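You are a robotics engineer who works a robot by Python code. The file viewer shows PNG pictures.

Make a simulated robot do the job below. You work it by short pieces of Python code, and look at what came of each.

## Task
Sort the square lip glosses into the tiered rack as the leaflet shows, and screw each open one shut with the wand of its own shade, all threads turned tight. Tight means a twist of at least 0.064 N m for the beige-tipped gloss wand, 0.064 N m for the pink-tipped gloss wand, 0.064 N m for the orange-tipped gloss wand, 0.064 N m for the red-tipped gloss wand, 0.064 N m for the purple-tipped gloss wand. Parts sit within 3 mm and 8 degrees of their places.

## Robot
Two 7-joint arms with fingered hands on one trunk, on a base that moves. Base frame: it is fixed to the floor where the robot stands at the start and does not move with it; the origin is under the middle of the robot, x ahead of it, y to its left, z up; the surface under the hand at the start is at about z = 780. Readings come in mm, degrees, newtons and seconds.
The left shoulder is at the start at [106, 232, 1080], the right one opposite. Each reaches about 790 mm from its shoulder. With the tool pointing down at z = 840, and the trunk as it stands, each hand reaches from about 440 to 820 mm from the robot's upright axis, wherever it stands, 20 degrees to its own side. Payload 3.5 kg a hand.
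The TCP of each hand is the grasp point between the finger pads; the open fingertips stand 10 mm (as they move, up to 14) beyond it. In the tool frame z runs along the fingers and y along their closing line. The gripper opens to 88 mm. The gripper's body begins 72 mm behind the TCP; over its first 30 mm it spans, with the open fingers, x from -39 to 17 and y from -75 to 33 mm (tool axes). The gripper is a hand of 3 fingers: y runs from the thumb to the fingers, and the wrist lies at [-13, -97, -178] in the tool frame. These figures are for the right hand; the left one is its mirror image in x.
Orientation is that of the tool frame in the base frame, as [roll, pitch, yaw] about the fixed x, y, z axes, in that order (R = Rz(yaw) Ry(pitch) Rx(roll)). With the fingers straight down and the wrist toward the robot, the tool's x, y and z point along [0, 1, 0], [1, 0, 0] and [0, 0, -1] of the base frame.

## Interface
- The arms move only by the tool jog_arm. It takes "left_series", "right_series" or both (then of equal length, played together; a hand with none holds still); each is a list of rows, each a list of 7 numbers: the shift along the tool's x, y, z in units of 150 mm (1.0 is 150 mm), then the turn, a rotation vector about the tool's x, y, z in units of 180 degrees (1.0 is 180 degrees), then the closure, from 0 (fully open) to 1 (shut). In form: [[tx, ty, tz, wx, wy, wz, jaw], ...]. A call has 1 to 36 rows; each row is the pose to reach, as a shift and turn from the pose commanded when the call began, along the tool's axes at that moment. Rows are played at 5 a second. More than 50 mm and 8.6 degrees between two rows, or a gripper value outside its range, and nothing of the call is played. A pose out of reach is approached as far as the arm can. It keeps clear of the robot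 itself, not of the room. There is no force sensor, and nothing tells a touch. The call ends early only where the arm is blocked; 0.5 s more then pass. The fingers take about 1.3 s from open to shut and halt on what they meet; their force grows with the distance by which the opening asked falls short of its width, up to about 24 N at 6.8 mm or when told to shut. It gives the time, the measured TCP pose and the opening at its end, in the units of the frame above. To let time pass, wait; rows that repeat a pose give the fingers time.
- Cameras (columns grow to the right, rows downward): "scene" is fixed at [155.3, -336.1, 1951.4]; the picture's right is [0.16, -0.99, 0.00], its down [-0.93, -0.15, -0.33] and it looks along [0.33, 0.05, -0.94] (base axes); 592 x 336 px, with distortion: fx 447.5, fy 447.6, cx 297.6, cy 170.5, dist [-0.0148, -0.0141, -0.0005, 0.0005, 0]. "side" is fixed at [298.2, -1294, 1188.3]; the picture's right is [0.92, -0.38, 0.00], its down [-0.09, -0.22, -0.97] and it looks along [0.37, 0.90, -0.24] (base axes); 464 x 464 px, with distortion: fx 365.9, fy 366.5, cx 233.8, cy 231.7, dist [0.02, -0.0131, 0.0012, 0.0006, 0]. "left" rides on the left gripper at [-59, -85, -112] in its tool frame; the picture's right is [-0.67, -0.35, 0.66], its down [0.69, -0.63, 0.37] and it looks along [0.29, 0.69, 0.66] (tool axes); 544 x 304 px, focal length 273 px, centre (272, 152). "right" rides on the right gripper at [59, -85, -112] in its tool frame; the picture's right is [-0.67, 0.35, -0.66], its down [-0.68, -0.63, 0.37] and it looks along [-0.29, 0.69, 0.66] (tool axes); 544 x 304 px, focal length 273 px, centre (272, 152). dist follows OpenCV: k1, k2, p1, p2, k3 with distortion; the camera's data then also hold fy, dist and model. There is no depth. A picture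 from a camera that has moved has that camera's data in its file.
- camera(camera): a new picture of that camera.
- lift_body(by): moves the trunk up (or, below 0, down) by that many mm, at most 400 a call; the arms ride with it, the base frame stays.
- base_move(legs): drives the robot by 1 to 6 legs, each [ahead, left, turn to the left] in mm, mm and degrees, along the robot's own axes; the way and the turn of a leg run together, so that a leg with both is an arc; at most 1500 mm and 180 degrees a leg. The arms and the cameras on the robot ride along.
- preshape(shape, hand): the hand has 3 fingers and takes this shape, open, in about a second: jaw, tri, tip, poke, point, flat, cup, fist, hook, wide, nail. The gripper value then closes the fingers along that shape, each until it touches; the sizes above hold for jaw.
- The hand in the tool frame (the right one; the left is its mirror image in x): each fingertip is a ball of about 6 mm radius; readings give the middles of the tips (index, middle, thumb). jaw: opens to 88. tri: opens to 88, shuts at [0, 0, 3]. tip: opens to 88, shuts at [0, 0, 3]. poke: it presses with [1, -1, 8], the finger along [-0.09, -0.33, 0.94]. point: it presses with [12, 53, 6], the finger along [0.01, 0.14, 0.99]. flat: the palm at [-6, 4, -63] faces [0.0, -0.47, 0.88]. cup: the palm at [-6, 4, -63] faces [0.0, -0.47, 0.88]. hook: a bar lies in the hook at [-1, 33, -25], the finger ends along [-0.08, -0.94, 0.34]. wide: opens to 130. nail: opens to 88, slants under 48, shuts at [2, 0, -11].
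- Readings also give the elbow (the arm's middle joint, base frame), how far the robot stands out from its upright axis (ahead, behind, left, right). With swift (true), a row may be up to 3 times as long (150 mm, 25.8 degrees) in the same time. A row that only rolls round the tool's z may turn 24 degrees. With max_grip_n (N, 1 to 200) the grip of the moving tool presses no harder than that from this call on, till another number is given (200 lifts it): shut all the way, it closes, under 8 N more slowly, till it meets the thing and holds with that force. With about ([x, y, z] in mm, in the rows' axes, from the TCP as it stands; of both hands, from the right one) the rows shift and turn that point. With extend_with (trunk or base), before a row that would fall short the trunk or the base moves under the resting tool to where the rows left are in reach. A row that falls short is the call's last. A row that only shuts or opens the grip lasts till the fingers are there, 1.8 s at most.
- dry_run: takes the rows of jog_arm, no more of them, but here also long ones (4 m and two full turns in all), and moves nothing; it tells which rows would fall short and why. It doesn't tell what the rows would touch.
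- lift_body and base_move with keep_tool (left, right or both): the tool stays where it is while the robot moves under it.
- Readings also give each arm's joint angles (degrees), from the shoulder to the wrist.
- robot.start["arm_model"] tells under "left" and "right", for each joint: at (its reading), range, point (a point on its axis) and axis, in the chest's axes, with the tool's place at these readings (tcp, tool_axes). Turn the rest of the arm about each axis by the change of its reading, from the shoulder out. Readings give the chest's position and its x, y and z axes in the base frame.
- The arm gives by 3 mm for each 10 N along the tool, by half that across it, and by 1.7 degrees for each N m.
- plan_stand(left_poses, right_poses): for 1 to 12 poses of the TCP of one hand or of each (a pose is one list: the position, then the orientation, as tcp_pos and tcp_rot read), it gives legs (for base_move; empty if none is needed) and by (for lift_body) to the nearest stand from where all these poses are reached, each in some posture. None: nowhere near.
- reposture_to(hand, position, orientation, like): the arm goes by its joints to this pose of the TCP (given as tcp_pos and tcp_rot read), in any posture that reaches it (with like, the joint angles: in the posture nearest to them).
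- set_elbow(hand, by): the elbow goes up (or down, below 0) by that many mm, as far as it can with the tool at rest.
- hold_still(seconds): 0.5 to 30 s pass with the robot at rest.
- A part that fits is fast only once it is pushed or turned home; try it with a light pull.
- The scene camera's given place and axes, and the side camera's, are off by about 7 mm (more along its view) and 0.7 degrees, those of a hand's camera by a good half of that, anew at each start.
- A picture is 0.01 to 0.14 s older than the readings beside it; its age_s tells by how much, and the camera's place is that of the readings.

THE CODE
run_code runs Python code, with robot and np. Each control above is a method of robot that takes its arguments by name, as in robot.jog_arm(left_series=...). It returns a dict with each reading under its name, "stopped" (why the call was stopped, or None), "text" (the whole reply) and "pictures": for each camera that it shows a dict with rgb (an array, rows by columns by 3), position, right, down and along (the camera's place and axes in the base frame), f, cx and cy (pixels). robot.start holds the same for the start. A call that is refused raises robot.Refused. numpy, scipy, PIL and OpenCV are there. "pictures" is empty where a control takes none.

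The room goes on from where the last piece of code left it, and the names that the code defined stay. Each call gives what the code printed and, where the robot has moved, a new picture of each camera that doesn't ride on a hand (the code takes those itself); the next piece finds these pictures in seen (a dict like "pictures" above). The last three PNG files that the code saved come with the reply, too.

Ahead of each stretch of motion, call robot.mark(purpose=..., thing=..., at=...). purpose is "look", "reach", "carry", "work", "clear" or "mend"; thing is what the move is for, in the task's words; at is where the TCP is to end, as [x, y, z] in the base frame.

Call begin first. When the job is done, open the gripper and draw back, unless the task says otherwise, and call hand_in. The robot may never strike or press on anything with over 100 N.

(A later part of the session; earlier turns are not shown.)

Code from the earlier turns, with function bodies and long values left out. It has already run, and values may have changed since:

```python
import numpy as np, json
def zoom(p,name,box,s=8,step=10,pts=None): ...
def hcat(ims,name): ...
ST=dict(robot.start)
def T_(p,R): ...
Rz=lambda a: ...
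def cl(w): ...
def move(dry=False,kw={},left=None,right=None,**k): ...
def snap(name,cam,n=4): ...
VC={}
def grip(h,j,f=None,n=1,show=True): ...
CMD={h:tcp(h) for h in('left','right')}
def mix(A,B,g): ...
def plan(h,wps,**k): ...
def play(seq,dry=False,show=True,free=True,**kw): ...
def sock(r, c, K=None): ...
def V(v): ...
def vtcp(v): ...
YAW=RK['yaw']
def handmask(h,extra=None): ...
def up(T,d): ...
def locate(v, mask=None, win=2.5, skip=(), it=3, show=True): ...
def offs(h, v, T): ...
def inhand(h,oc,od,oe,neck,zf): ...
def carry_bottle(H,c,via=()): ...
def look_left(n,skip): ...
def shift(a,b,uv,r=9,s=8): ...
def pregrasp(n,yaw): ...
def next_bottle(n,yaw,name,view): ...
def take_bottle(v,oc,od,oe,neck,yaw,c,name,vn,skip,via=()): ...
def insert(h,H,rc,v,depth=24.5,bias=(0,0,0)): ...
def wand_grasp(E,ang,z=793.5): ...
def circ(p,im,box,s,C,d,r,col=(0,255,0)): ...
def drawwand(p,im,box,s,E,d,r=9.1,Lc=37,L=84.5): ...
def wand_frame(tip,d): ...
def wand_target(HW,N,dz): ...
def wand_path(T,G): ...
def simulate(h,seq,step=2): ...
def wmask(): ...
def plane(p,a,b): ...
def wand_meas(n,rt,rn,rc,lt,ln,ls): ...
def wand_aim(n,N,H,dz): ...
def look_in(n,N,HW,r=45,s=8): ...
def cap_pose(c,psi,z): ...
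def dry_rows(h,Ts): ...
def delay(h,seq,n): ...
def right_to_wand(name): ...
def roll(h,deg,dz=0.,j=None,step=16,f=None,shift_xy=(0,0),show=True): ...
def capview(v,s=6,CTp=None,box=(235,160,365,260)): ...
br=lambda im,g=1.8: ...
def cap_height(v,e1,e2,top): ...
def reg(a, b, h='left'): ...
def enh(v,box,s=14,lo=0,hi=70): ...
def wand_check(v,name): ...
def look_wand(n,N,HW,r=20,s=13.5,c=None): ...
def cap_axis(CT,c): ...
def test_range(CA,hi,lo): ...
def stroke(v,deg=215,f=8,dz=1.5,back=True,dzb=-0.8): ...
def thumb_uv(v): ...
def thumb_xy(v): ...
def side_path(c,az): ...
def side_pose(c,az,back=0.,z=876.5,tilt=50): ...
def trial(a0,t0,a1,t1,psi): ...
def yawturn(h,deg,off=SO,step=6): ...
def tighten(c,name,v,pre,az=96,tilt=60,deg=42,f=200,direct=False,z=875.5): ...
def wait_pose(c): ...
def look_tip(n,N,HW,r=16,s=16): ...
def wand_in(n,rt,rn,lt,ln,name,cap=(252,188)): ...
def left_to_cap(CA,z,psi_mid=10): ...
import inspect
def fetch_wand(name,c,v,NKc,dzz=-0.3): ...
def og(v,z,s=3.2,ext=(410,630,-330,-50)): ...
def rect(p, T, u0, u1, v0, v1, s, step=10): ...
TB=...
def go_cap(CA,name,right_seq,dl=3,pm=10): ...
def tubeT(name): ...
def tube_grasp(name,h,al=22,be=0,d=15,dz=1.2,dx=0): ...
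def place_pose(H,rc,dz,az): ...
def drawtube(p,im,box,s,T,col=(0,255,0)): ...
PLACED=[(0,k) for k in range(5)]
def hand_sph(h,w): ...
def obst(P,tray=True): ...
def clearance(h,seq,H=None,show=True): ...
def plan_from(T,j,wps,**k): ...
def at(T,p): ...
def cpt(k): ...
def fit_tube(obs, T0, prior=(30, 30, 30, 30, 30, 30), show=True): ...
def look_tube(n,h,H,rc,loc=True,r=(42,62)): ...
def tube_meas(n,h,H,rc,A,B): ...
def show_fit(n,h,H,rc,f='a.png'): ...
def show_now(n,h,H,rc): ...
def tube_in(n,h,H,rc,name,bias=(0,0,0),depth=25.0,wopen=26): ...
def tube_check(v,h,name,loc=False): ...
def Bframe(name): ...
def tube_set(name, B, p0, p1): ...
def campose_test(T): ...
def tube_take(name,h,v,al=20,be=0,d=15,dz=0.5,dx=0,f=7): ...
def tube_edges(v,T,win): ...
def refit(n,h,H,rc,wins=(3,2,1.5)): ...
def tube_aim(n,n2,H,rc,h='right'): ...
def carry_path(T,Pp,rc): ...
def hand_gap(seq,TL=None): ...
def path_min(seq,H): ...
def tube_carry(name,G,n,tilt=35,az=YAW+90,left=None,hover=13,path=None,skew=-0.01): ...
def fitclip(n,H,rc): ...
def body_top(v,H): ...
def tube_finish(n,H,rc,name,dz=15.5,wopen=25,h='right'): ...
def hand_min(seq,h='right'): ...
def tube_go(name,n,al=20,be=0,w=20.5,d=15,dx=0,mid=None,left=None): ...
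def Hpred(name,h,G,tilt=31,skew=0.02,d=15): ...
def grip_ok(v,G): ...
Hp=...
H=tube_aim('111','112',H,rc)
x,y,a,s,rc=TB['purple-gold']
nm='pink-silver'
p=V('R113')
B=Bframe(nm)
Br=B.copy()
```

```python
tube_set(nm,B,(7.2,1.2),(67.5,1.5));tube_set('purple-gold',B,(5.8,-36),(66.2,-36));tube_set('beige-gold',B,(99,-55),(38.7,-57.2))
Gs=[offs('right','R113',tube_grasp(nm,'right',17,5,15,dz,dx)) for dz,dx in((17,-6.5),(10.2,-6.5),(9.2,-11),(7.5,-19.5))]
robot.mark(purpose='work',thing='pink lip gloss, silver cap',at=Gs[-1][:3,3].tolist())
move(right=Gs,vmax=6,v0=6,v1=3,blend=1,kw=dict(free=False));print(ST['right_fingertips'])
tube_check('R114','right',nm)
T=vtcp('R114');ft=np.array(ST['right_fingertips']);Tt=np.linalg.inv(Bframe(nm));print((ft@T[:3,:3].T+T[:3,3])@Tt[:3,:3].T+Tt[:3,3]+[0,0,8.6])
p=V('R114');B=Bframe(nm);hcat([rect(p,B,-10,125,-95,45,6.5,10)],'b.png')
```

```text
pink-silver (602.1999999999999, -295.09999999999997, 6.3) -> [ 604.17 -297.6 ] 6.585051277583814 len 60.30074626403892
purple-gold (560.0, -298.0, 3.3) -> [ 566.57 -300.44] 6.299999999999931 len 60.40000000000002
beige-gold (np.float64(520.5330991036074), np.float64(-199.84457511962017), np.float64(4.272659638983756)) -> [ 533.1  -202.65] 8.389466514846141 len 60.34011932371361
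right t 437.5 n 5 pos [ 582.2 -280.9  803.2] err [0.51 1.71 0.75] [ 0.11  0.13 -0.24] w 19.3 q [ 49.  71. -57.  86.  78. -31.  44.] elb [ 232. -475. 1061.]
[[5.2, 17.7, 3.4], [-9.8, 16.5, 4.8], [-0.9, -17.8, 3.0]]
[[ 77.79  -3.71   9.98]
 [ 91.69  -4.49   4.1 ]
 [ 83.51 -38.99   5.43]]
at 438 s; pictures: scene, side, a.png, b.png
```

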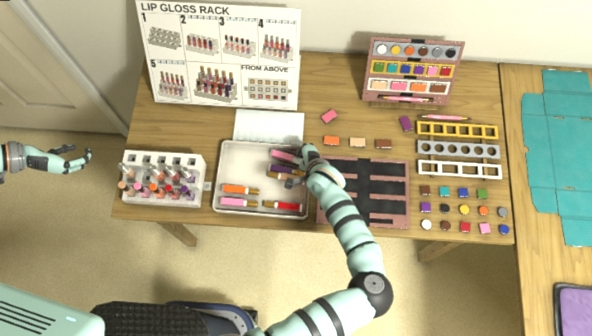

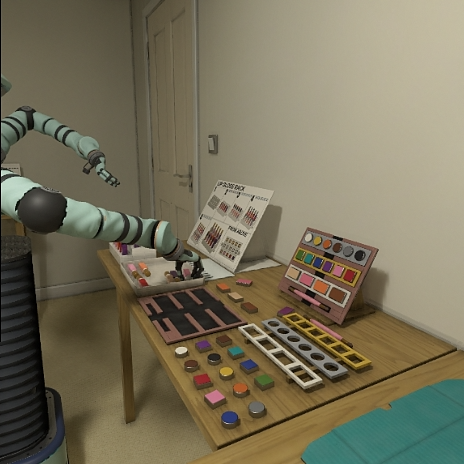

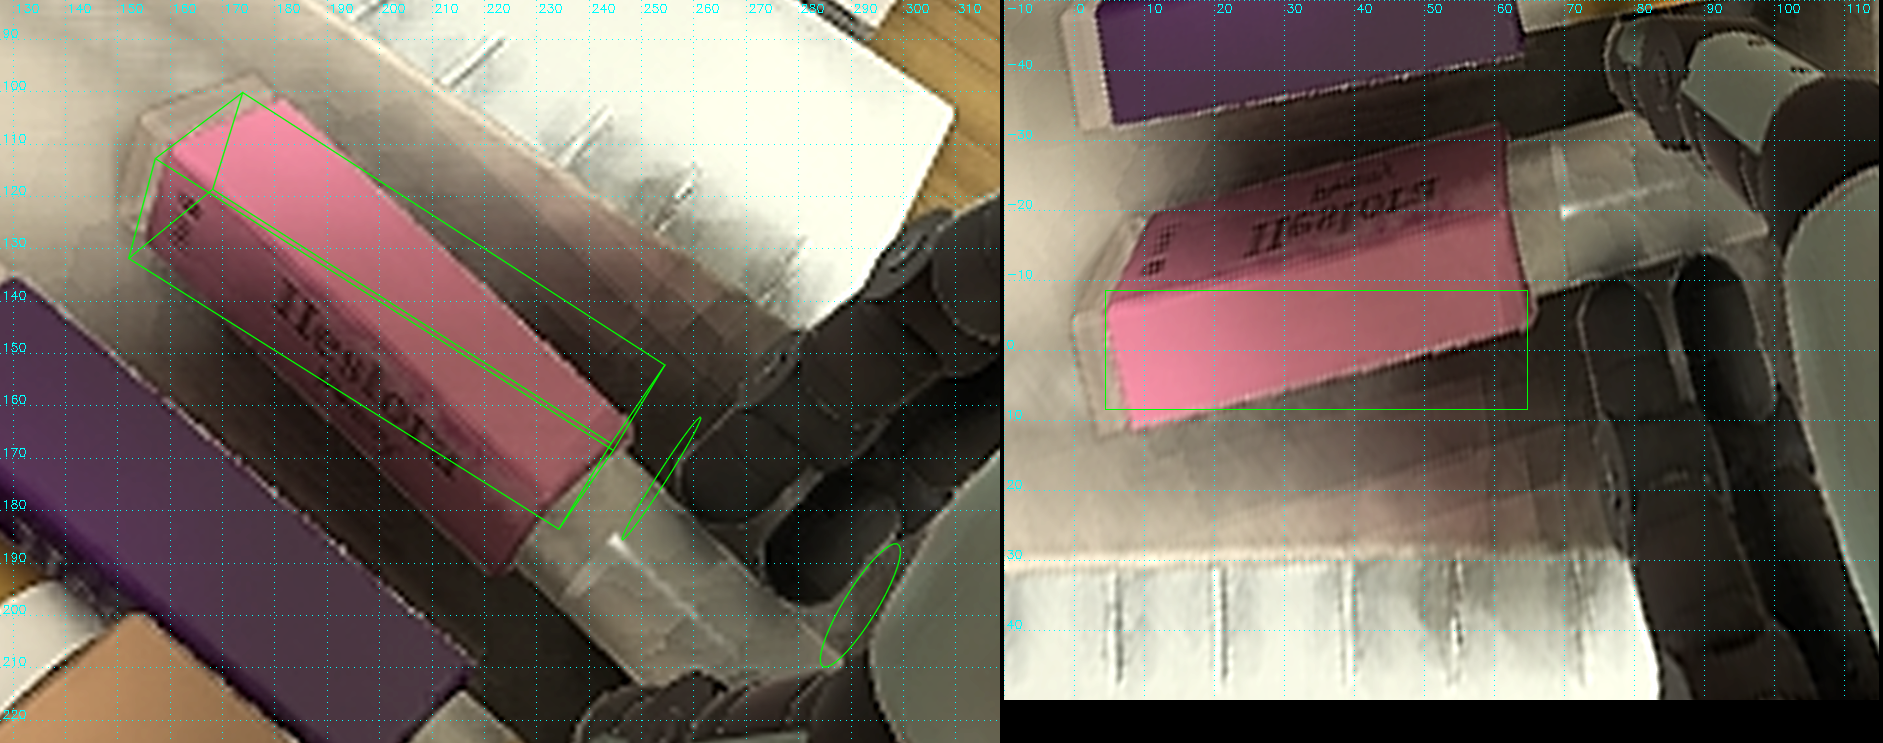

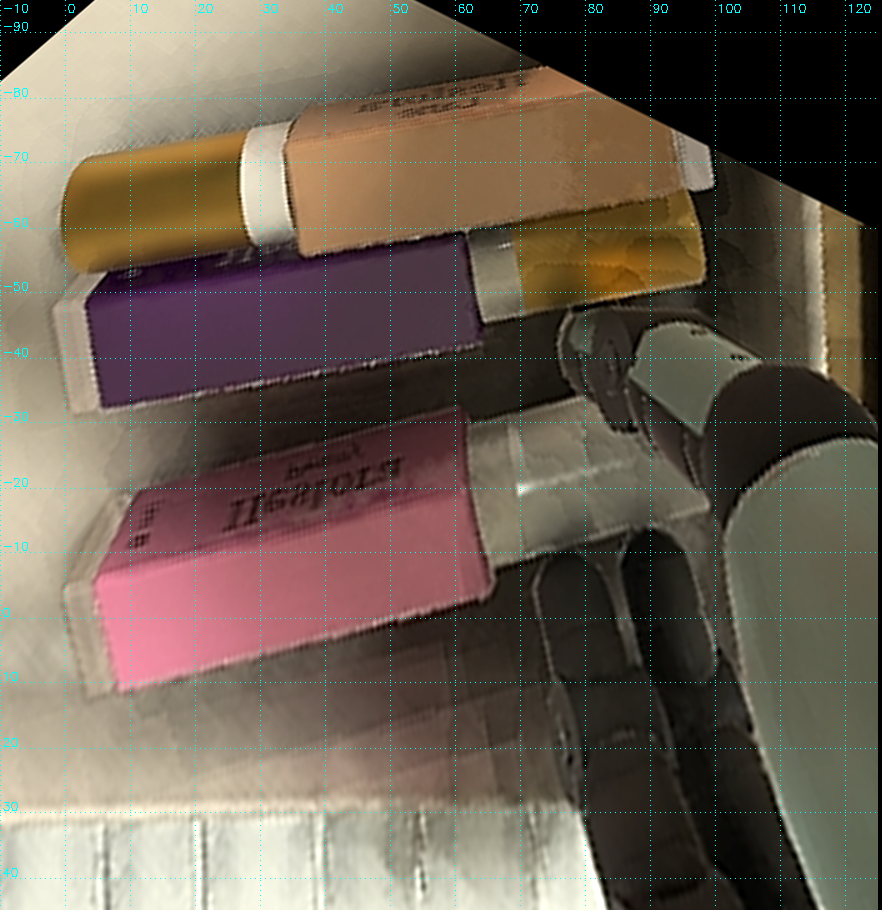

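```python
tube_set(nm,B,(6.5,2.5),(64,-11.7));tube_set('purple-gold',B,(4.7,-40.6),(62.9,-50.7));tube_set('beige-gold',B,(94.8,-74.4),(35.4,-64.4))
G=tube_grasp(nm,'right',18,3,15,0.5,0);Gc=offs('right','R114',G)
robot.mark(purpose='reach',thing='pink lip gloss, silver cap',at=G[:3,3].tolist())
A=CMD['right'];play({'right':[(at(mix(A,Gc,.35),mix(A,Gc,.35)[:3,3]+[0,0,1.5]),cl(21)),(at(mix(A,Gc,.75),mix(A,Gc,.75)[:3,3]+[0,0,2.5]),cl(21)),(up(Gc,1.5),cl(21)),(Gc,cl(21))]},free=False)
grip('right',1.0,7,n=2);snap('R114g','right',6);print('off target',vtcp('R114g')[:3,3]-G[:3,3],grip_ok('R114',G))
p=V('R114g');box=(100,90,320,260);a=br(zoom(p,None,box,5),1.4);drawtube(p,a,box,5,tubeT(nm));hcat([a],'a.png')
Hp=Hpred(nm,'right',G,30,0.01);Pp=place_pose(Hp,(1,1),13,YAW+90);s3=plan('right',carry_path(CMD['right'],Pp,(1,1)),v0=10,blend=16);print(hand_gap(s3),path_min(s3,Hp));clearance('right',[(up(Pp,-38),1.0),(up(Pp,-38),cl(24))])
```

```text
pink-silver (np.float64(604.1686564003569), np.float64(-297.5986058499126), np.float64(6.585051277583814)) -> [ 583.59 -298.09] -7.286954123968099 len 59.2274429635452
purple-gold (np.float64(566.5710336391409), np.float64(-300.44198053691485), np.float64(6.299999999999931)) -> [ 547.29 -301.71] -3.259981272098773 len 59.06987387831468
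beige-gold (np.float64(533.0995462481118), np.float64(-202.6487749525295), np.float64(8.389466514846141)) -> [ 534.52 -202.67] -2.9710958130270533 len 60.23586971232347
right t 438.8 n 4 pos [ 587.7 -281.6  797.4] err [1.01 0.93 1.08] [ 0.05 -0.12 -0.11] w 19.3 q [ 47.  68. -52.  89.  60. -41.  74.] elb [ 234. -467. 1043.]
right w 10.8 [[6.0, 12.8, 4.0], [-8.5, 13.6, 2.9], [0.0, -13.6, 2.4]] [ 587.6 -281.8  797.5] None
off target [ 1.4  -0.24  1.88] True
39.65608142379255 14.246714528505827
0:cap10/17 4 | 1:cap10/16 2
at 440 s; pictures: scene, side, a.png
```

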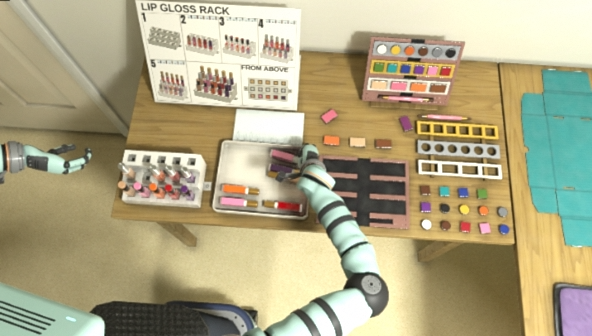

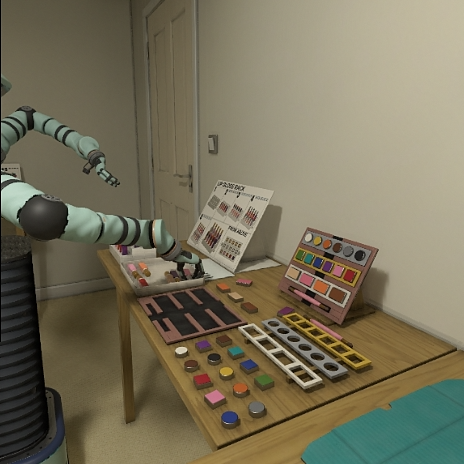

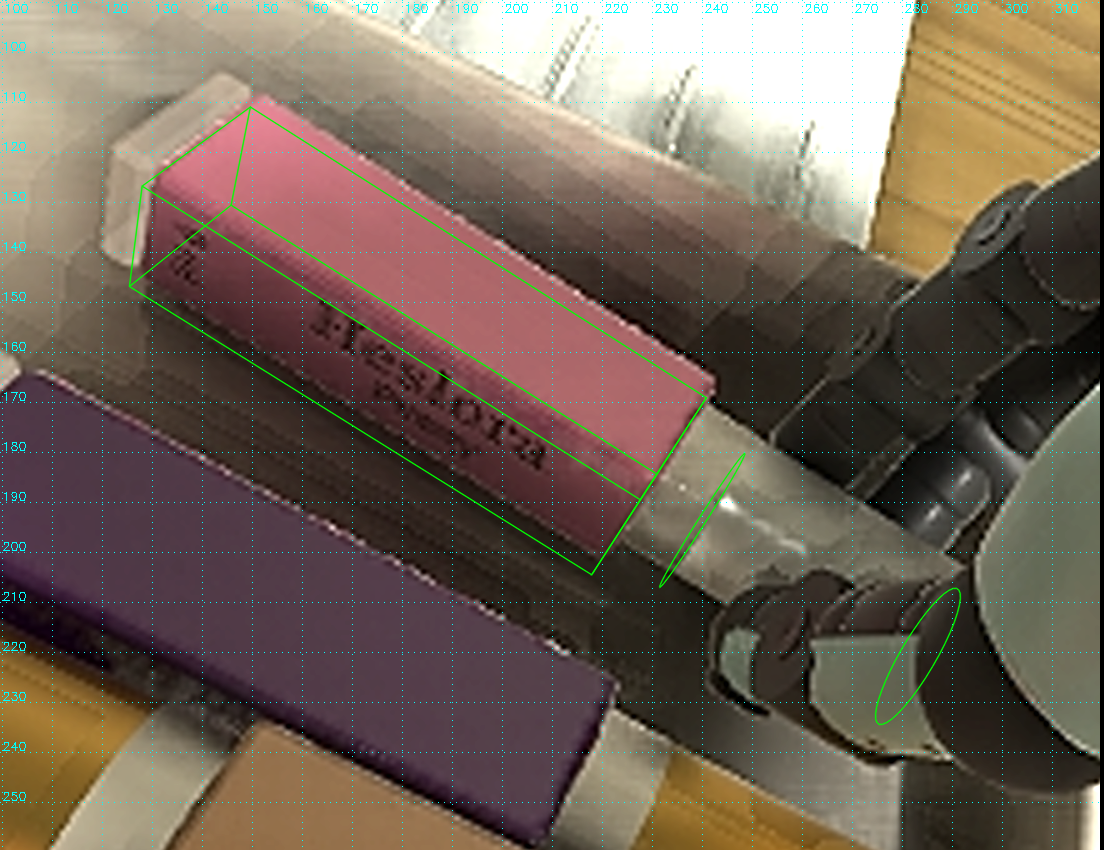

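```python
Hp=tube_carry(nm,G,'115',tilt=30,skew=0.01,hover=14)
```

```text
0:tray/15 -5 [tray -24] | 1:tray/15 23 [tray 0] | 2:tray/0 42 [tray 15] | 3:tray/0 59 [tray 28] | 4:tray/0 76 [tray 40] | 5:tray/0 94 [tray 52] | 6:tray/0 108 [tray 62] | 7:tray/0 114 [tray 63] | 8:tray/0 120 [tray 64] | 9:tray/0 127 [tier2 62] | 10:cap14/9 116 [tier2 56] | 11:cap14/9 104 [tier2 51] | 12:cap14/9 94 [tier2 47] | 13:cap14/9 86 [tier2 44] | 14:cap14/9 80 [cap14 39] | 15:cap14/7 68 [cap14 21] | 16:cap14/7 64 [cap14 14] | 17:cap12/7 62 [cap13 17] | 18:cap12/7 60 [cap12 19] | 19:cap10/8 57 [cap12 17] | 20:cap10/7 45 [tier2 21] | 21:cap10/7 29 [tier2 13] | 22:cap10/7 20 [tier2 13]
0:cap10/17 4 | 1:cap10/16 1
hand gap 39.34717645726693 tube gap 14.246711762612232
24 rows; every row is in reach
right fingertips at the last pose, as now bent (base frame): [[454.0, 125.0, 891.0], [460.0, 127.0, 904.0], [462.0, 102.0, 896.0]]
right t 445.5 n 23 pos [457.4 113.  936.2] err [ 1.73 -0.35 -0.4 ] [ 0.17 -0.17 -0.04] w 11.6 q [ 77.  39. -75. 115.  27. -52.  13.] elb [ 346. -307. 1060.]
few edges 1
few edges 5
[[5.5, 11.7, 3.0], [-8.5, 13.6, 2.9], [0.0, -13.6, 2.4]]
at 446 s; pictures: scene, side, a.png
```

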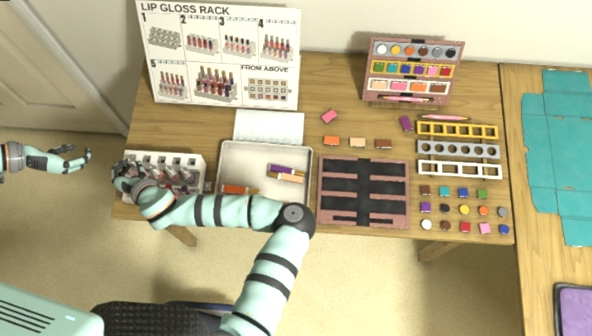

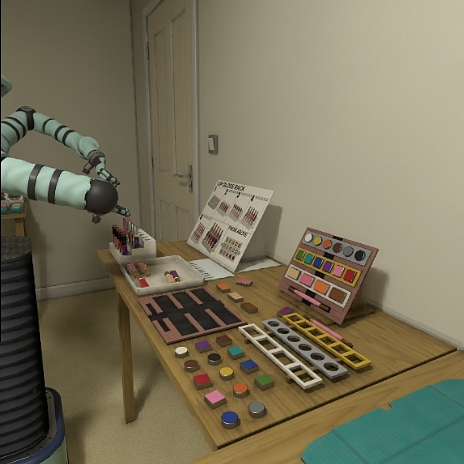

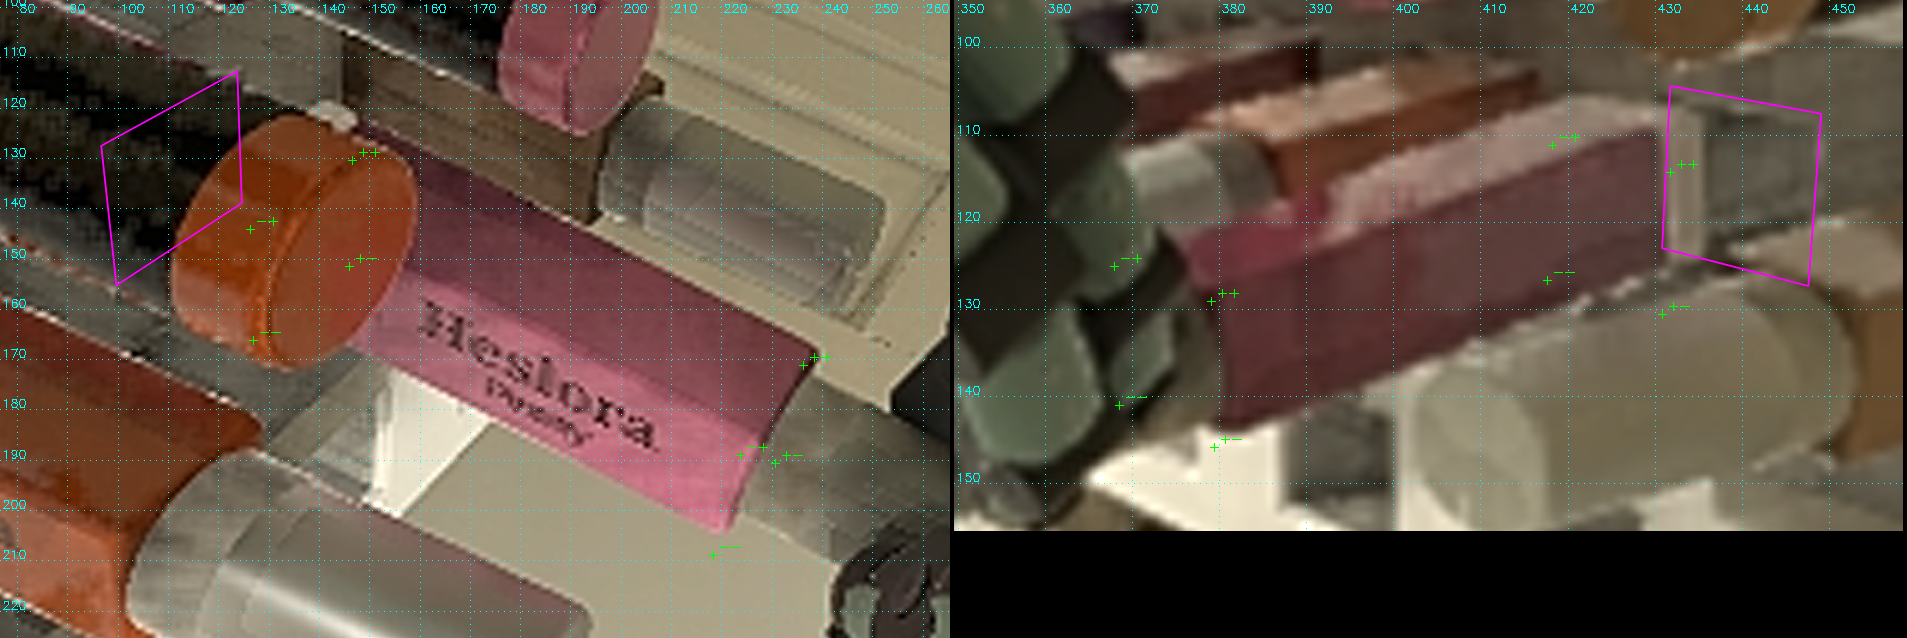

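```python
rc=(1,1);LVC=np.mean([VC[v] for v in('L102','L108','L109')],0);VC['L115']=LVC.copy()
src=inspect.getsource(look_tube).replace("for v,k in zip(vs,(h,o)): snap(v,k,6)","for v,k in zip(vs,(h,o)): snap(v,k,6)\n    VC['L'+n]=LVC.copy()");exec(src)
H=tube_meas('115','right',Hp,rc,{'++2':(239.8,168.8),'--2':(221,204.7),'++1':(148.5,122.5),'-+2':(227,186)},{'+-2':(379.5,144.3),'++1':(430.5,109),'+-1':(430.5,125),'-+1':(419,105.8),'++2':(379,127.5)})
H=refit('115','right',H,rc,wins=(2,1.5));show_fit('115','right',H,rc,'b.png')
H=tube_aim('115','116',H,rc)
```

```text
d [1.49 0.86 0.53 3.63 0.77 0.04] res [-0.4 -0.8 -0.8  0.5  0.3  0.2  0.6 -0.1  0.2 -0.1  0.3 -0.2  0.3  0.1 -2.   0.2 -0.6  0.1] [(1, 1, 2), (-1, -1, 2), (1, 1, 1), (-1, 1, 2), (1, -1, 2), (1, 1, 1), (1, -1, 1), (-1, 1, 1), (1, 1, 2)]
foot-socket [-5.09 -0.63 14.19] lean [3.47 0.55] yaw -0.03149220316424817 | grip pt [-2.3   0.29  4.2 ] dir [-0.9   0.01 -0.44] tilt 26.290316841260132
refit d [ 1.34 -0.75 -0.16  0.61  0.92  2.41] n [41, 49] med 0.19812840983647437 | foot-socket [-5.24 -0.7  14.05] lean [4.05 1.48] yaw 2.4
right t 446.6 n 3 pos [455.8 112.5 926.2] err [ 0.55  0.64 -0.55] [0.   0.17 0.15] w 11.6 q [ 72.  37. -75. 116.  18. -55.  16.] elb [ 337. -304. 1036.]
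few edges 0
few edges 5
[[5.5, 11.7, 3.0], [-8.5, 13.6, 2.9], [0.0, -13.6, 2.4]]
refit d [ 0.06  0.26  0.79 -0.04  0.76 -1.47] n [46, 49] med 0.347443734292273 | foot-socket [-0.36 -0.6   3.72] lean [0.25 0.9 ] yaw -1.3
at 447 s; pictures: scene, side, b.png, a.png
```

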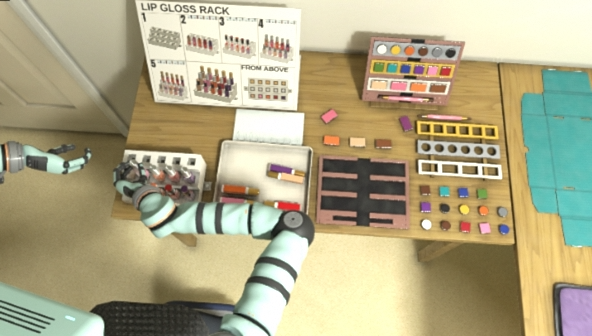

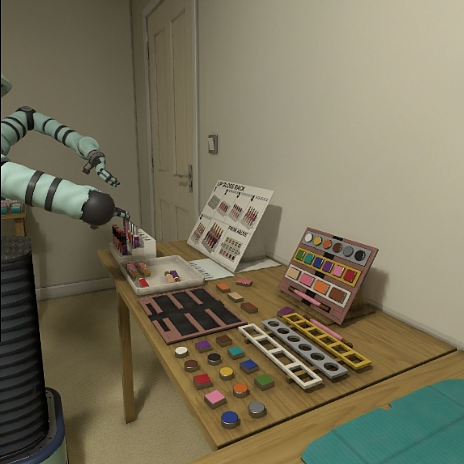

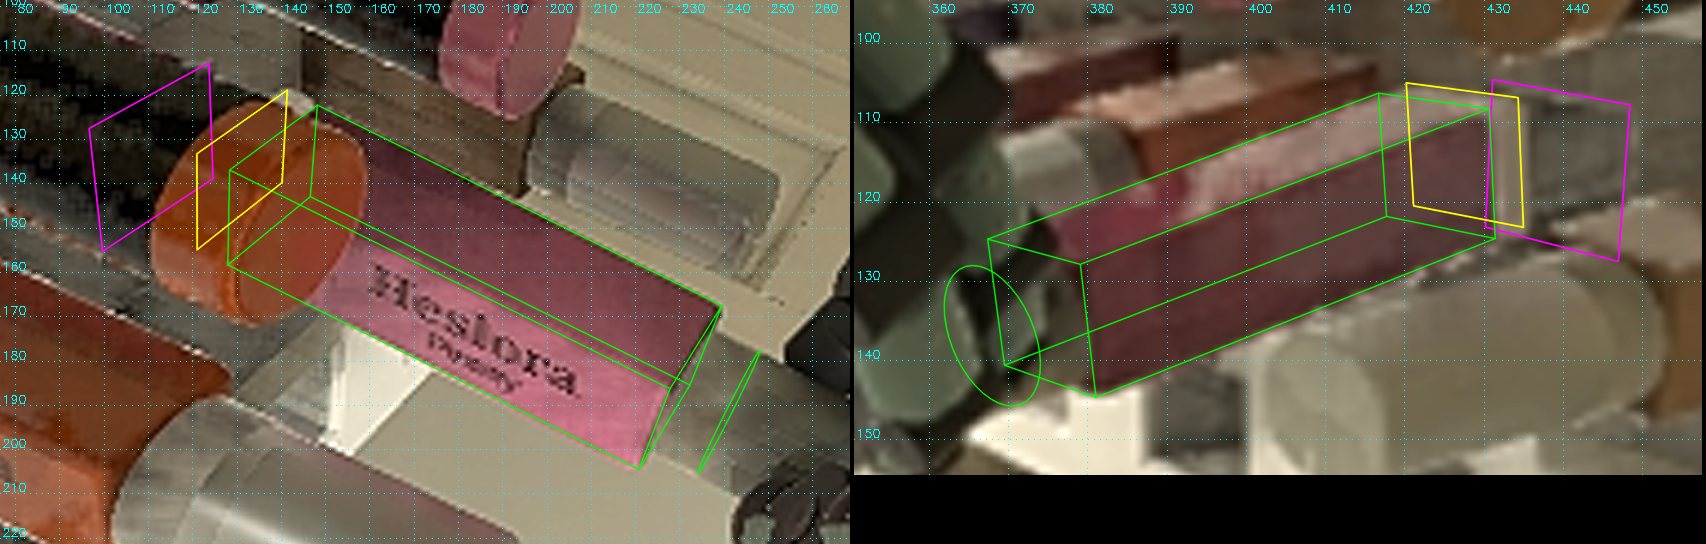

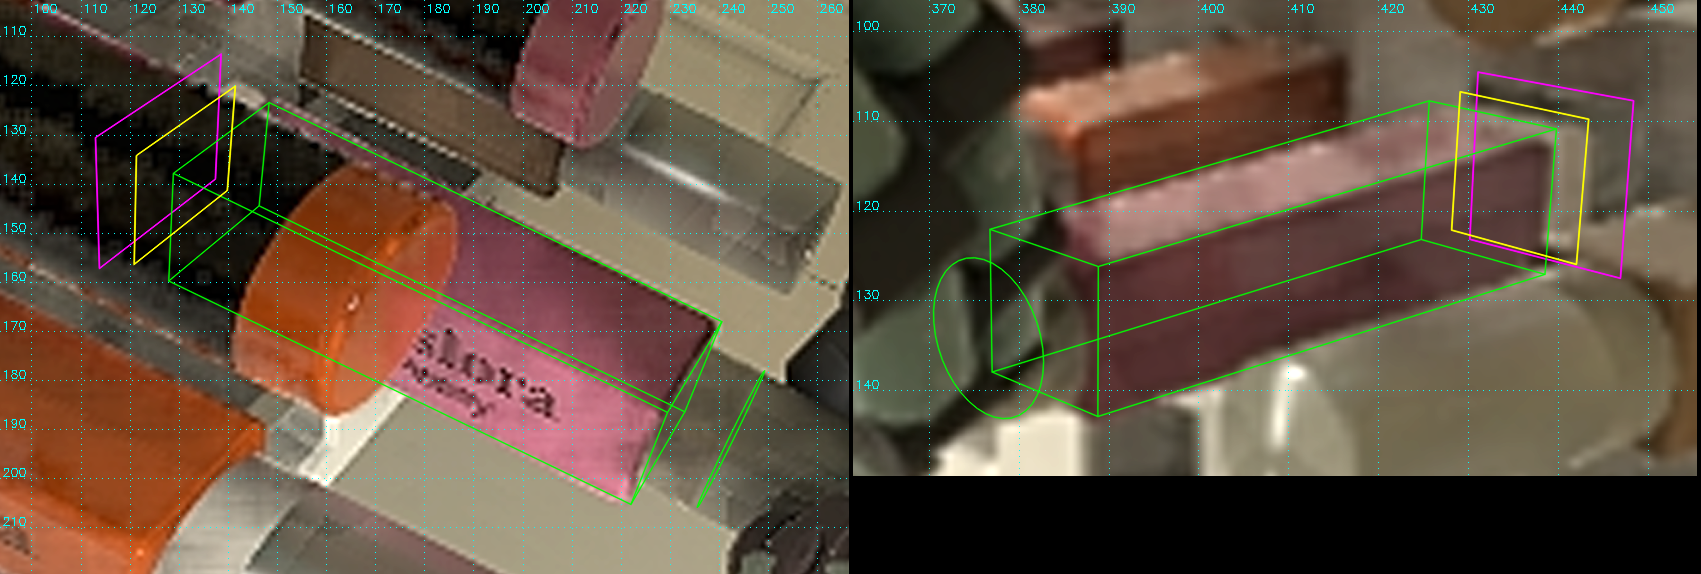

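```python
print(tube_in('116','right',H,rc,'pink lip gloss, silver cap',depth=23.5,wopen=22))
```

```text
right t 447.6 n 4 pos [456.  110.7 913.6] err [ 0.62 -0.31 -0.38] [-0.    0.06 -0.23] w 11.6 q [ 70.  37. -75. 115.  14. -52.  15.] elb [ 328. -309. 1025.]
colour end 64.25 64.25
right t 448.5 n 3 pos [455.6 111.  900.6] err [ 0.22 -0.01  1.12] [-0.    0.06 -0.23] w 11.6 q [ 68.  37. -75. 113.  11. -50.  15.] elb [ 324. -311. 1015.]
colour end 60.75
right w 18.5 [[5.3, 17.0, 4.4], [-8.5, 16.5, 4.0], [-0.3, -18.3, 2.5]] [455.7 111.  900.9] None
True
at 450 s; pictures: scene, side, a.png
```

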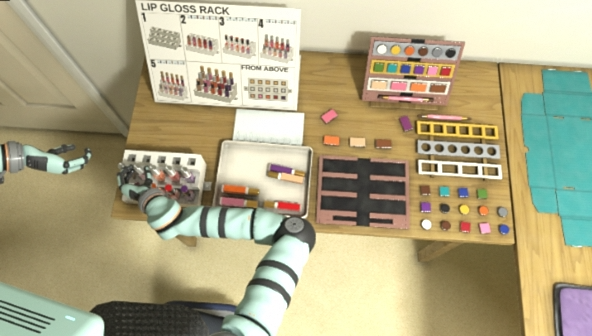

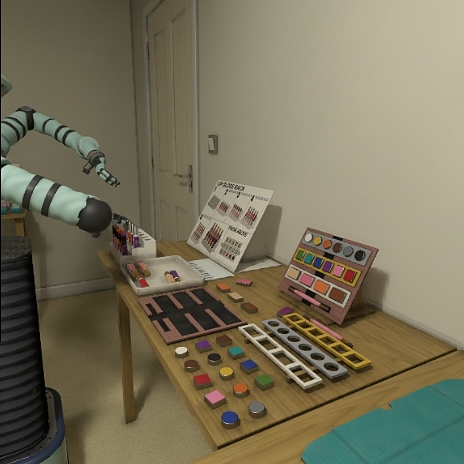

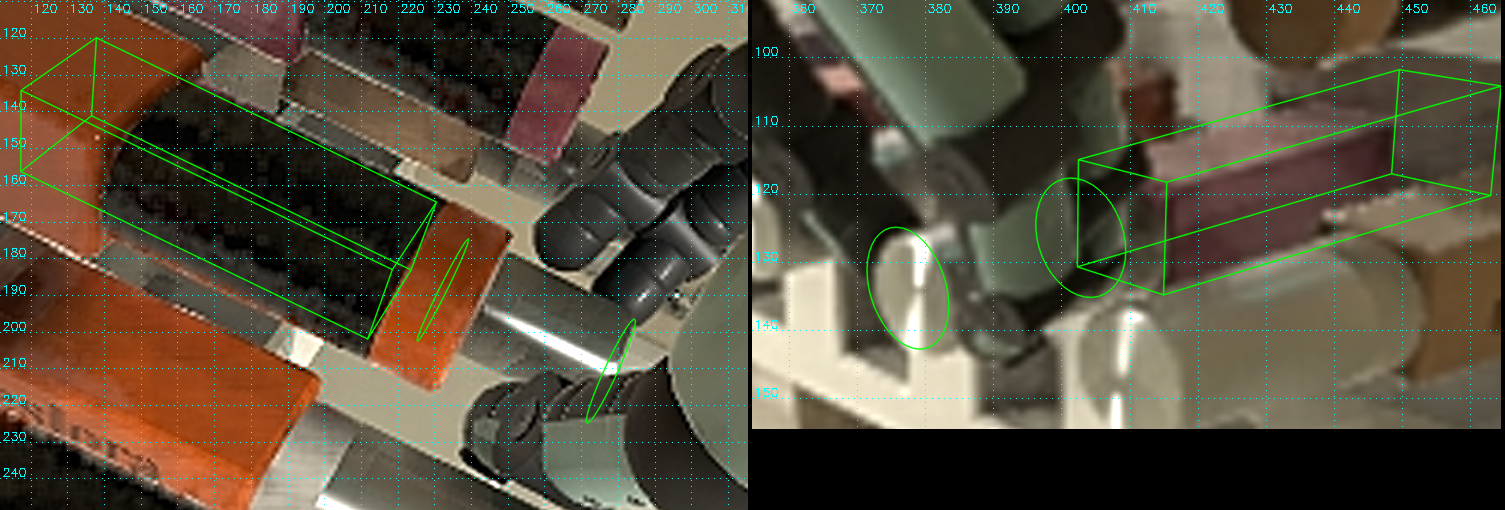

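```python
nm='beige-gold';print(TB[nm])
Gt=tube_grasp(nm,'right',25,4,15,1.0,0);ROLL=0
Hp=Hpred(nm,'right',Gt,33,0.0);Pp=place_pose(Hp,(2,0),13,YAW);print(Pp)
for tl in(28,33):
    Hq=Hpred(nm,'right',Gt,tl,0.0);Pq=place_pose(Hq,(2,0),-24,YAW);clearance('right',[(Pq,1.0),(Pq,cl(26))])
    Pq=place_pose(Hq,(2,3),-24,YAW);clearance('right',[(Pq,1.0),(Pq,cl(26))])
def carry_side(T,Pp,rc):
    a=T[:3,3];b=Pp[:3,3];z=b[2]+16;ex=Rz(YAW)[:,0];ey=Rz(YAW)[:,1]
    lane=lambda y,dx,z:(lambda q:[q[0],q[1],z])(b+dx*ex+(y-b[1])*ey)
    return [up(T,42),at(mix(T,Pp,.3),[a[0]*.6+(b[0]+25)*.4,a[1]+25,930]),at(mix(T,Pp,.85),lane(-85,18,z+12)),at(Pp,lane(b[1]-22,5,z)),up(Pp,10),Pp]
s3=plan_from(Gt,1.0,carry_side(Gt,Pp,(2,0)),v0=10,blend=16);clearance('right',s3,Hp);print(hand_gap(s3),path_min(s3,Hp))
T=CMD['right'];b=Gt[:3,3];a=T[:3,3]
ws=[up(T@T_([0,0,-4],np.eye(3)),34),at(mix(T,Gt,.3),[470,-50,a[2]+62]),(at(mix(T,Gt,.9),[b[0]-12,b[1]+5,900]),cl(21)),up(Gt,[-11,0,52]),up(Gt,[-11,0,28])]
s=plan('right',ws,v0=14,blend=14);clearance('right',s)
play({'right':s+[(Gt,1.)]+s3+[(up(Pp,-38),1.)]},dry=True);simulate('right',s+[(Gt,1.)]+s3+[(up(Pp,-38),1.)],4)
```

```text
(np.float64(534.515547928348), np.float64(-202.6692792263652), np.float64(-2.9710958130270533), 1, (2, 0))
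[[ -0.01   1.    -0.02 500.65]
 [  0.54   0.03   0.84 153.73]
 [  0.84   0.    -0.54 961.37]
 [  0.     0.     0.     1.  ]]
0:cap10/0 17 | 1:cap10/0 14
0:cap13/0 17 | 1:cap13/0 14
0:cap10/0 17 | 1:cap10/0 14
0:cap13/0 17 | 1:cap13/0 14
0:tray/7 -5 [tray -17] | 1:tray/7 21 [tray 6] | 2:tray/7 50 [tray 24] | 3:tray/7 80 [tray 42] | 4:tray/7 109 [tray 61] | 5:tray/15 123 [tray 67] | 6:tray/15 132 [tray 69] | 7:leaflet/19 131 [tray 72] | 8:cap14/0 121 [tray 78] | 9:cap14/0 113 [tray 84] | 10:cap14/0 105 [tier2 77] | 11:cap14/0 82 [tier2 42] | 12:cap14/0 74 [tier2 35] | 13:cap13/0 71 [tier2 33] | 14:cap12/0 68 [tier2 31] | 15:cap11/0 66 [tier2 30] | 16:cap10/0 65 [tier2 28] | 17:cap10/0 56 [tier2 22] | 18:cap10/0 48 [tier2 13]
47.32334721869678 27.521251825335526
0:cap11/7 4 | 1:cap11/7 17 | 2:cap12/7 24 | 3:cap13/7 31 | 4:cap14/7 38 | 5:cap14/7 46 | 6:cap14/9 51 | 7:cap14/10 61 | 8:cap14/11 73 | 9:cap14/13 87 | 10:cap14/14 100 | 11:tray/0 98 | 12:tray/0 91 | 13:tray/0 83 | 14:tray/7 59 | 15:tray/7 36 | 16:tray/7 18 | 17:tray/7 7
39 rows; every row is in reach
right fingertips at the last pose, as now bent (base frame): [[518.0, 160.0, 926.0], [518.0, 153.0, 914.0], [483.0, 156.0, 922.0]]
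[453. 110. 919.] [ 70.  38. -74. 115.  15. -51.  15.] 0.0 elb [ 330. -311. 1026.] wr [ 327.  -24. 1003.]
[467. -24. 957.] [ 59.  52. -60. 132.  26. -76.  33.] 0.0 elb [ 292. -392. 1023.] wr [ 305. -106. 1048.]
[ 491. -114.  937.] [  50.   51.  -48.  130.   35. -100.   54.] 0.0 elb [ 267. -403.  993.] wr [ 322. -126. 1049.]
[ 516. -191.  907.] [  45.   46.  -36.  119.   48. -120.   74.] 0.0 elb [ 257. -391.  967.] wr [ 379. -144. 1049.]
[ 523. -215.  833.] [  42.   39.  -36.  106.   46. -121.   85.] 0.0 elb [ 248. -370.  940.] wr [ 418. -145.  993.]
[ 534. -214.  837.] [  44.   40.  -36.  104.   47. -119.   84.] 0.0 elb [ 254. -369.  946.] wr [ 429. -147.  997.]
[ 532. -175.  938.] [  46.   44.  -18.  112.   72. -114.   87.] 0.0 elb [ 262. -389.  971.] wr [ 429. -202. 1111.]
[ 539. -102.  979.] [ 44.  36.  -9. 109.  76. -95.  84.] 0.0 elb [ 258. -363.  946.] wr [ 441. -218. 1114.]
[521.  46. 982.] [ 46.  19. -17. 106.  59. -82.  91.] 0.0 elb [ 264. -272.  915.] wr [ 427. -104. 1082.]
[502. 150. 970.] [ 49.   6. -25.  98.  44. -73.  94.] 0.0 elb [ 257. -202.  908.] wr [ 409.   -8. 1056.]
[501. 154. 923.] [ 45.   7. -28.  95.  39. -64.  90.] 0.0 elb [ 242. -209.  894.] wr [ 408.   -5. 1010.]
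at 450 s; pictures: scene, side
```

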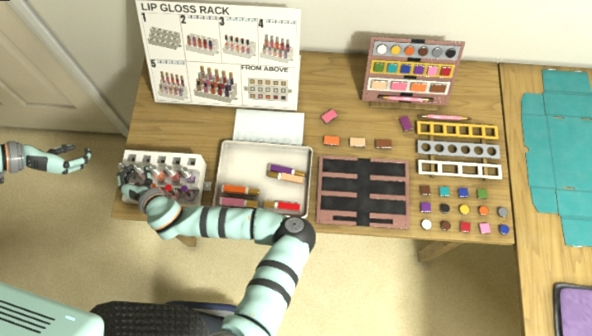

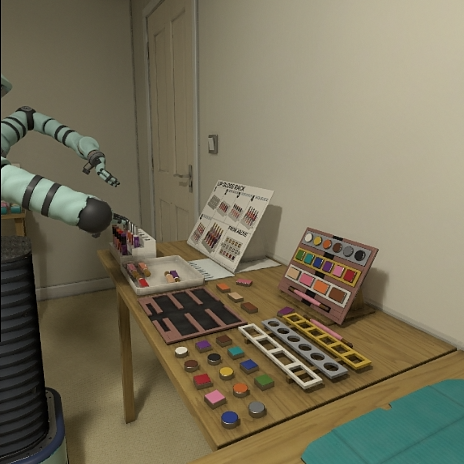

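```python
robot.mark(purpose='reach',thing='beige lip gloss, gold cap',at=Gt[:3,3].tolist())
play({'right':s});tube_check('R117','right',nm)
snap('L117','left',6);locate('L117',handmask('left'),skip=PLACED)
p=V('L117');box=(300,60,500,200);a=br(zoom(p,None,box,6.5,0),1.2)
for k in range(5): drawtube(p,a,box,6.5,up(sock(1,k),-27))
hcat([a],'b.png')
```

```text
right t 454.6 n 18 pos [ 521.6 -215.9  823. ] err [-1.47 -1.32  0.11] [ 0.01 -0.26  0.06] w 18.5 q [  42.   41.  -38.  106.   46. -120.   86.] elb [ 250. -379.  944.]
L117 edges 28 rms 0.43 d [0.01 0.07 0.02] [0.1  0.01 0.09] tcp [ 438.12  195.27 1039.78]
at 455 s; pictures: scene, side, a.png, b.png
```

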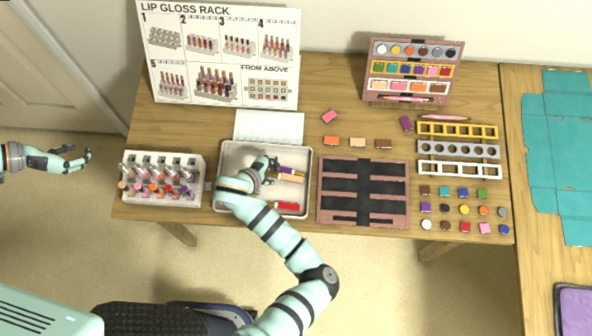

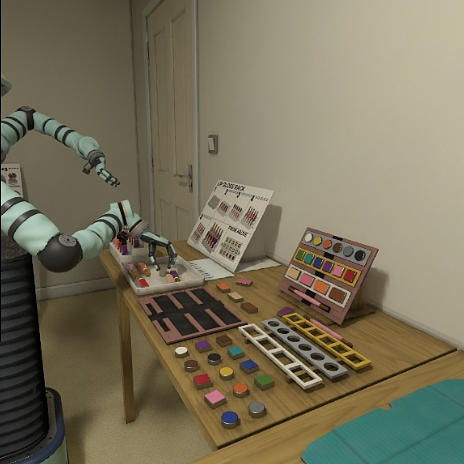

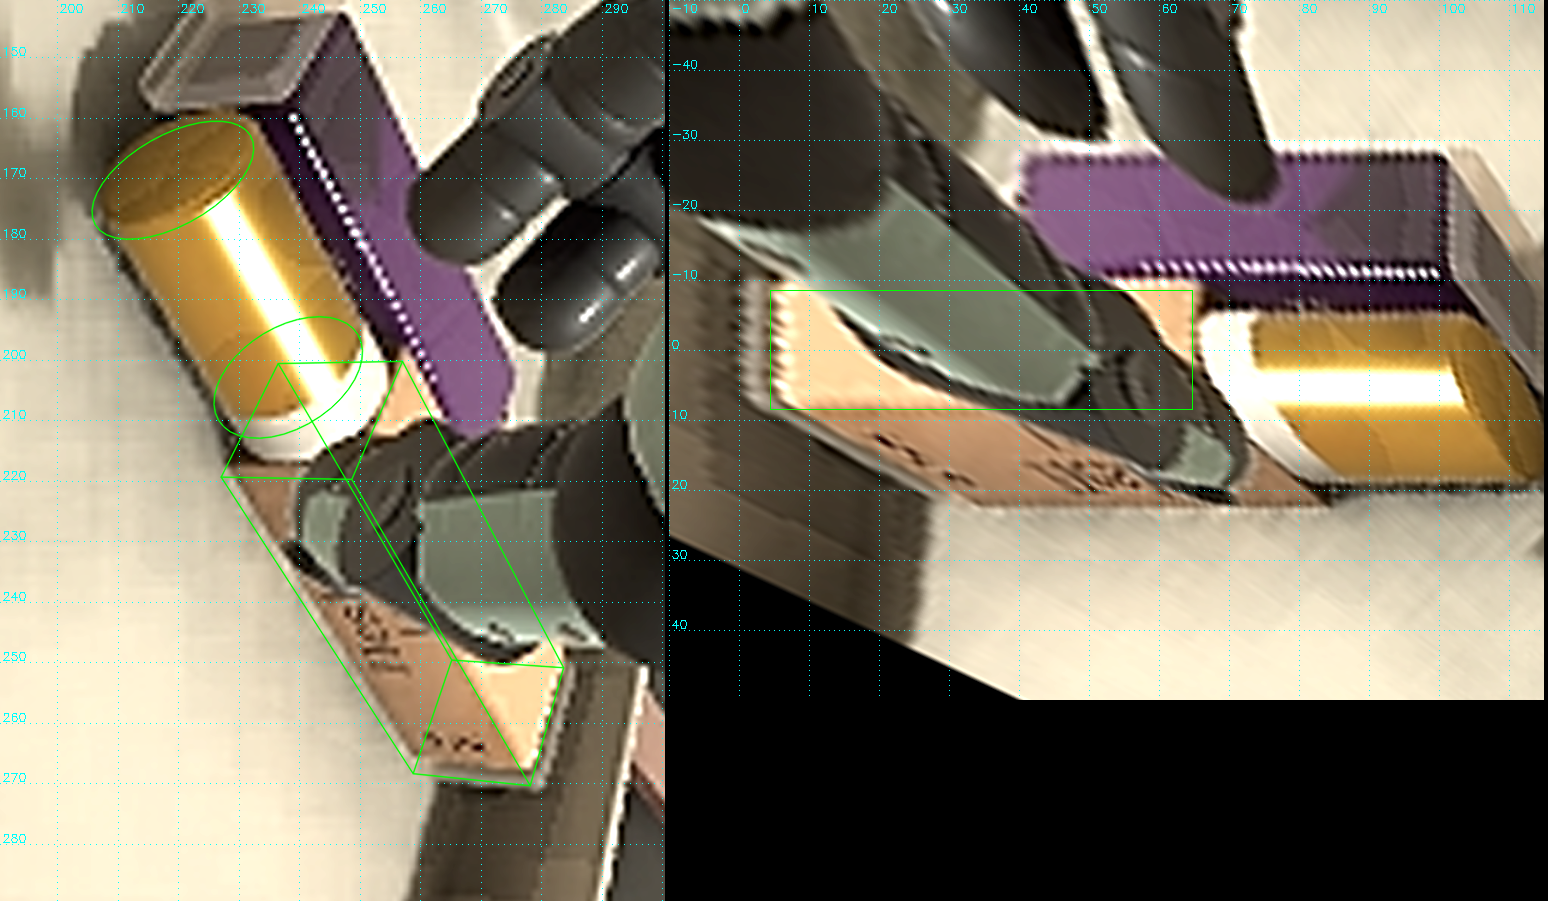

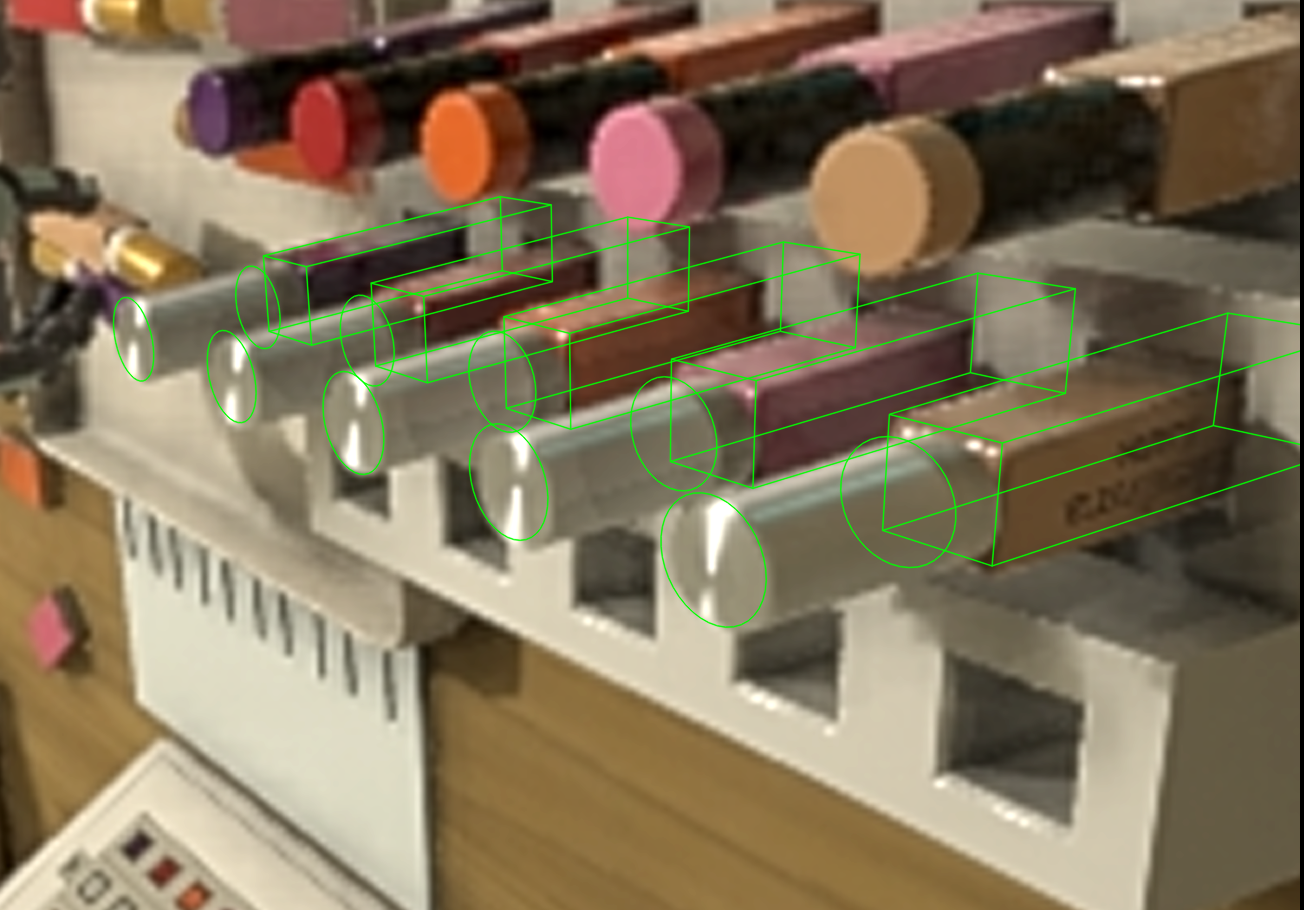

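```python
Gs=[offs('right','R117',tube_grasp(nm,'right',25,4,15,dz,dx)) for dz,dx in((21,-10.8),(15.2,-10.8),(14,-15),(12,-20),(9,-27))]
robot.mark(purpose='work',thing='beige lip gloss, gold cap',at=Gs[-1][:3,3].tolist())
move(right=Gs,vmax=5,v0=5,v1=3,blend=1,kw=dict(free=False));print(ST['right_fingertips'])
tube_check('R118','right',nm)
T=vtcp('R118');ft=np.array(ST['right_fingertips']);Tt=np.linalg.inv(Bframe(nm));print((ft@T[:3,:3].T+T[:3,3])@Tt[:3,:3].T+Tt[:3,3]+[0,0,8.6])
p=V('R118');hcat([br(zoom(p,None,(180,110,330,300),5.5),1.1)],'b.png')
```

```text
right t 456.4 n 7 pos [ 506.7 -209.9  806.6] err [-0.74  1.61  2.87] [ 0.08 -0.22  0.09] w 20.0 q [  40.   40.  -40.  107.   44. -120.   89.] elb [ 239. -378.  933.]
[[5.2, 17.2, 3.6], [-8.5, 16.5, 4.0], [-0.1, -17.0, 3.7]]
[[95.56  8.25  9.72]
 [82.98  9.33 15.09]
 [90.66 42.51  9.35]]
at 456 s; pictures: scene, side, a.png, b.png
```

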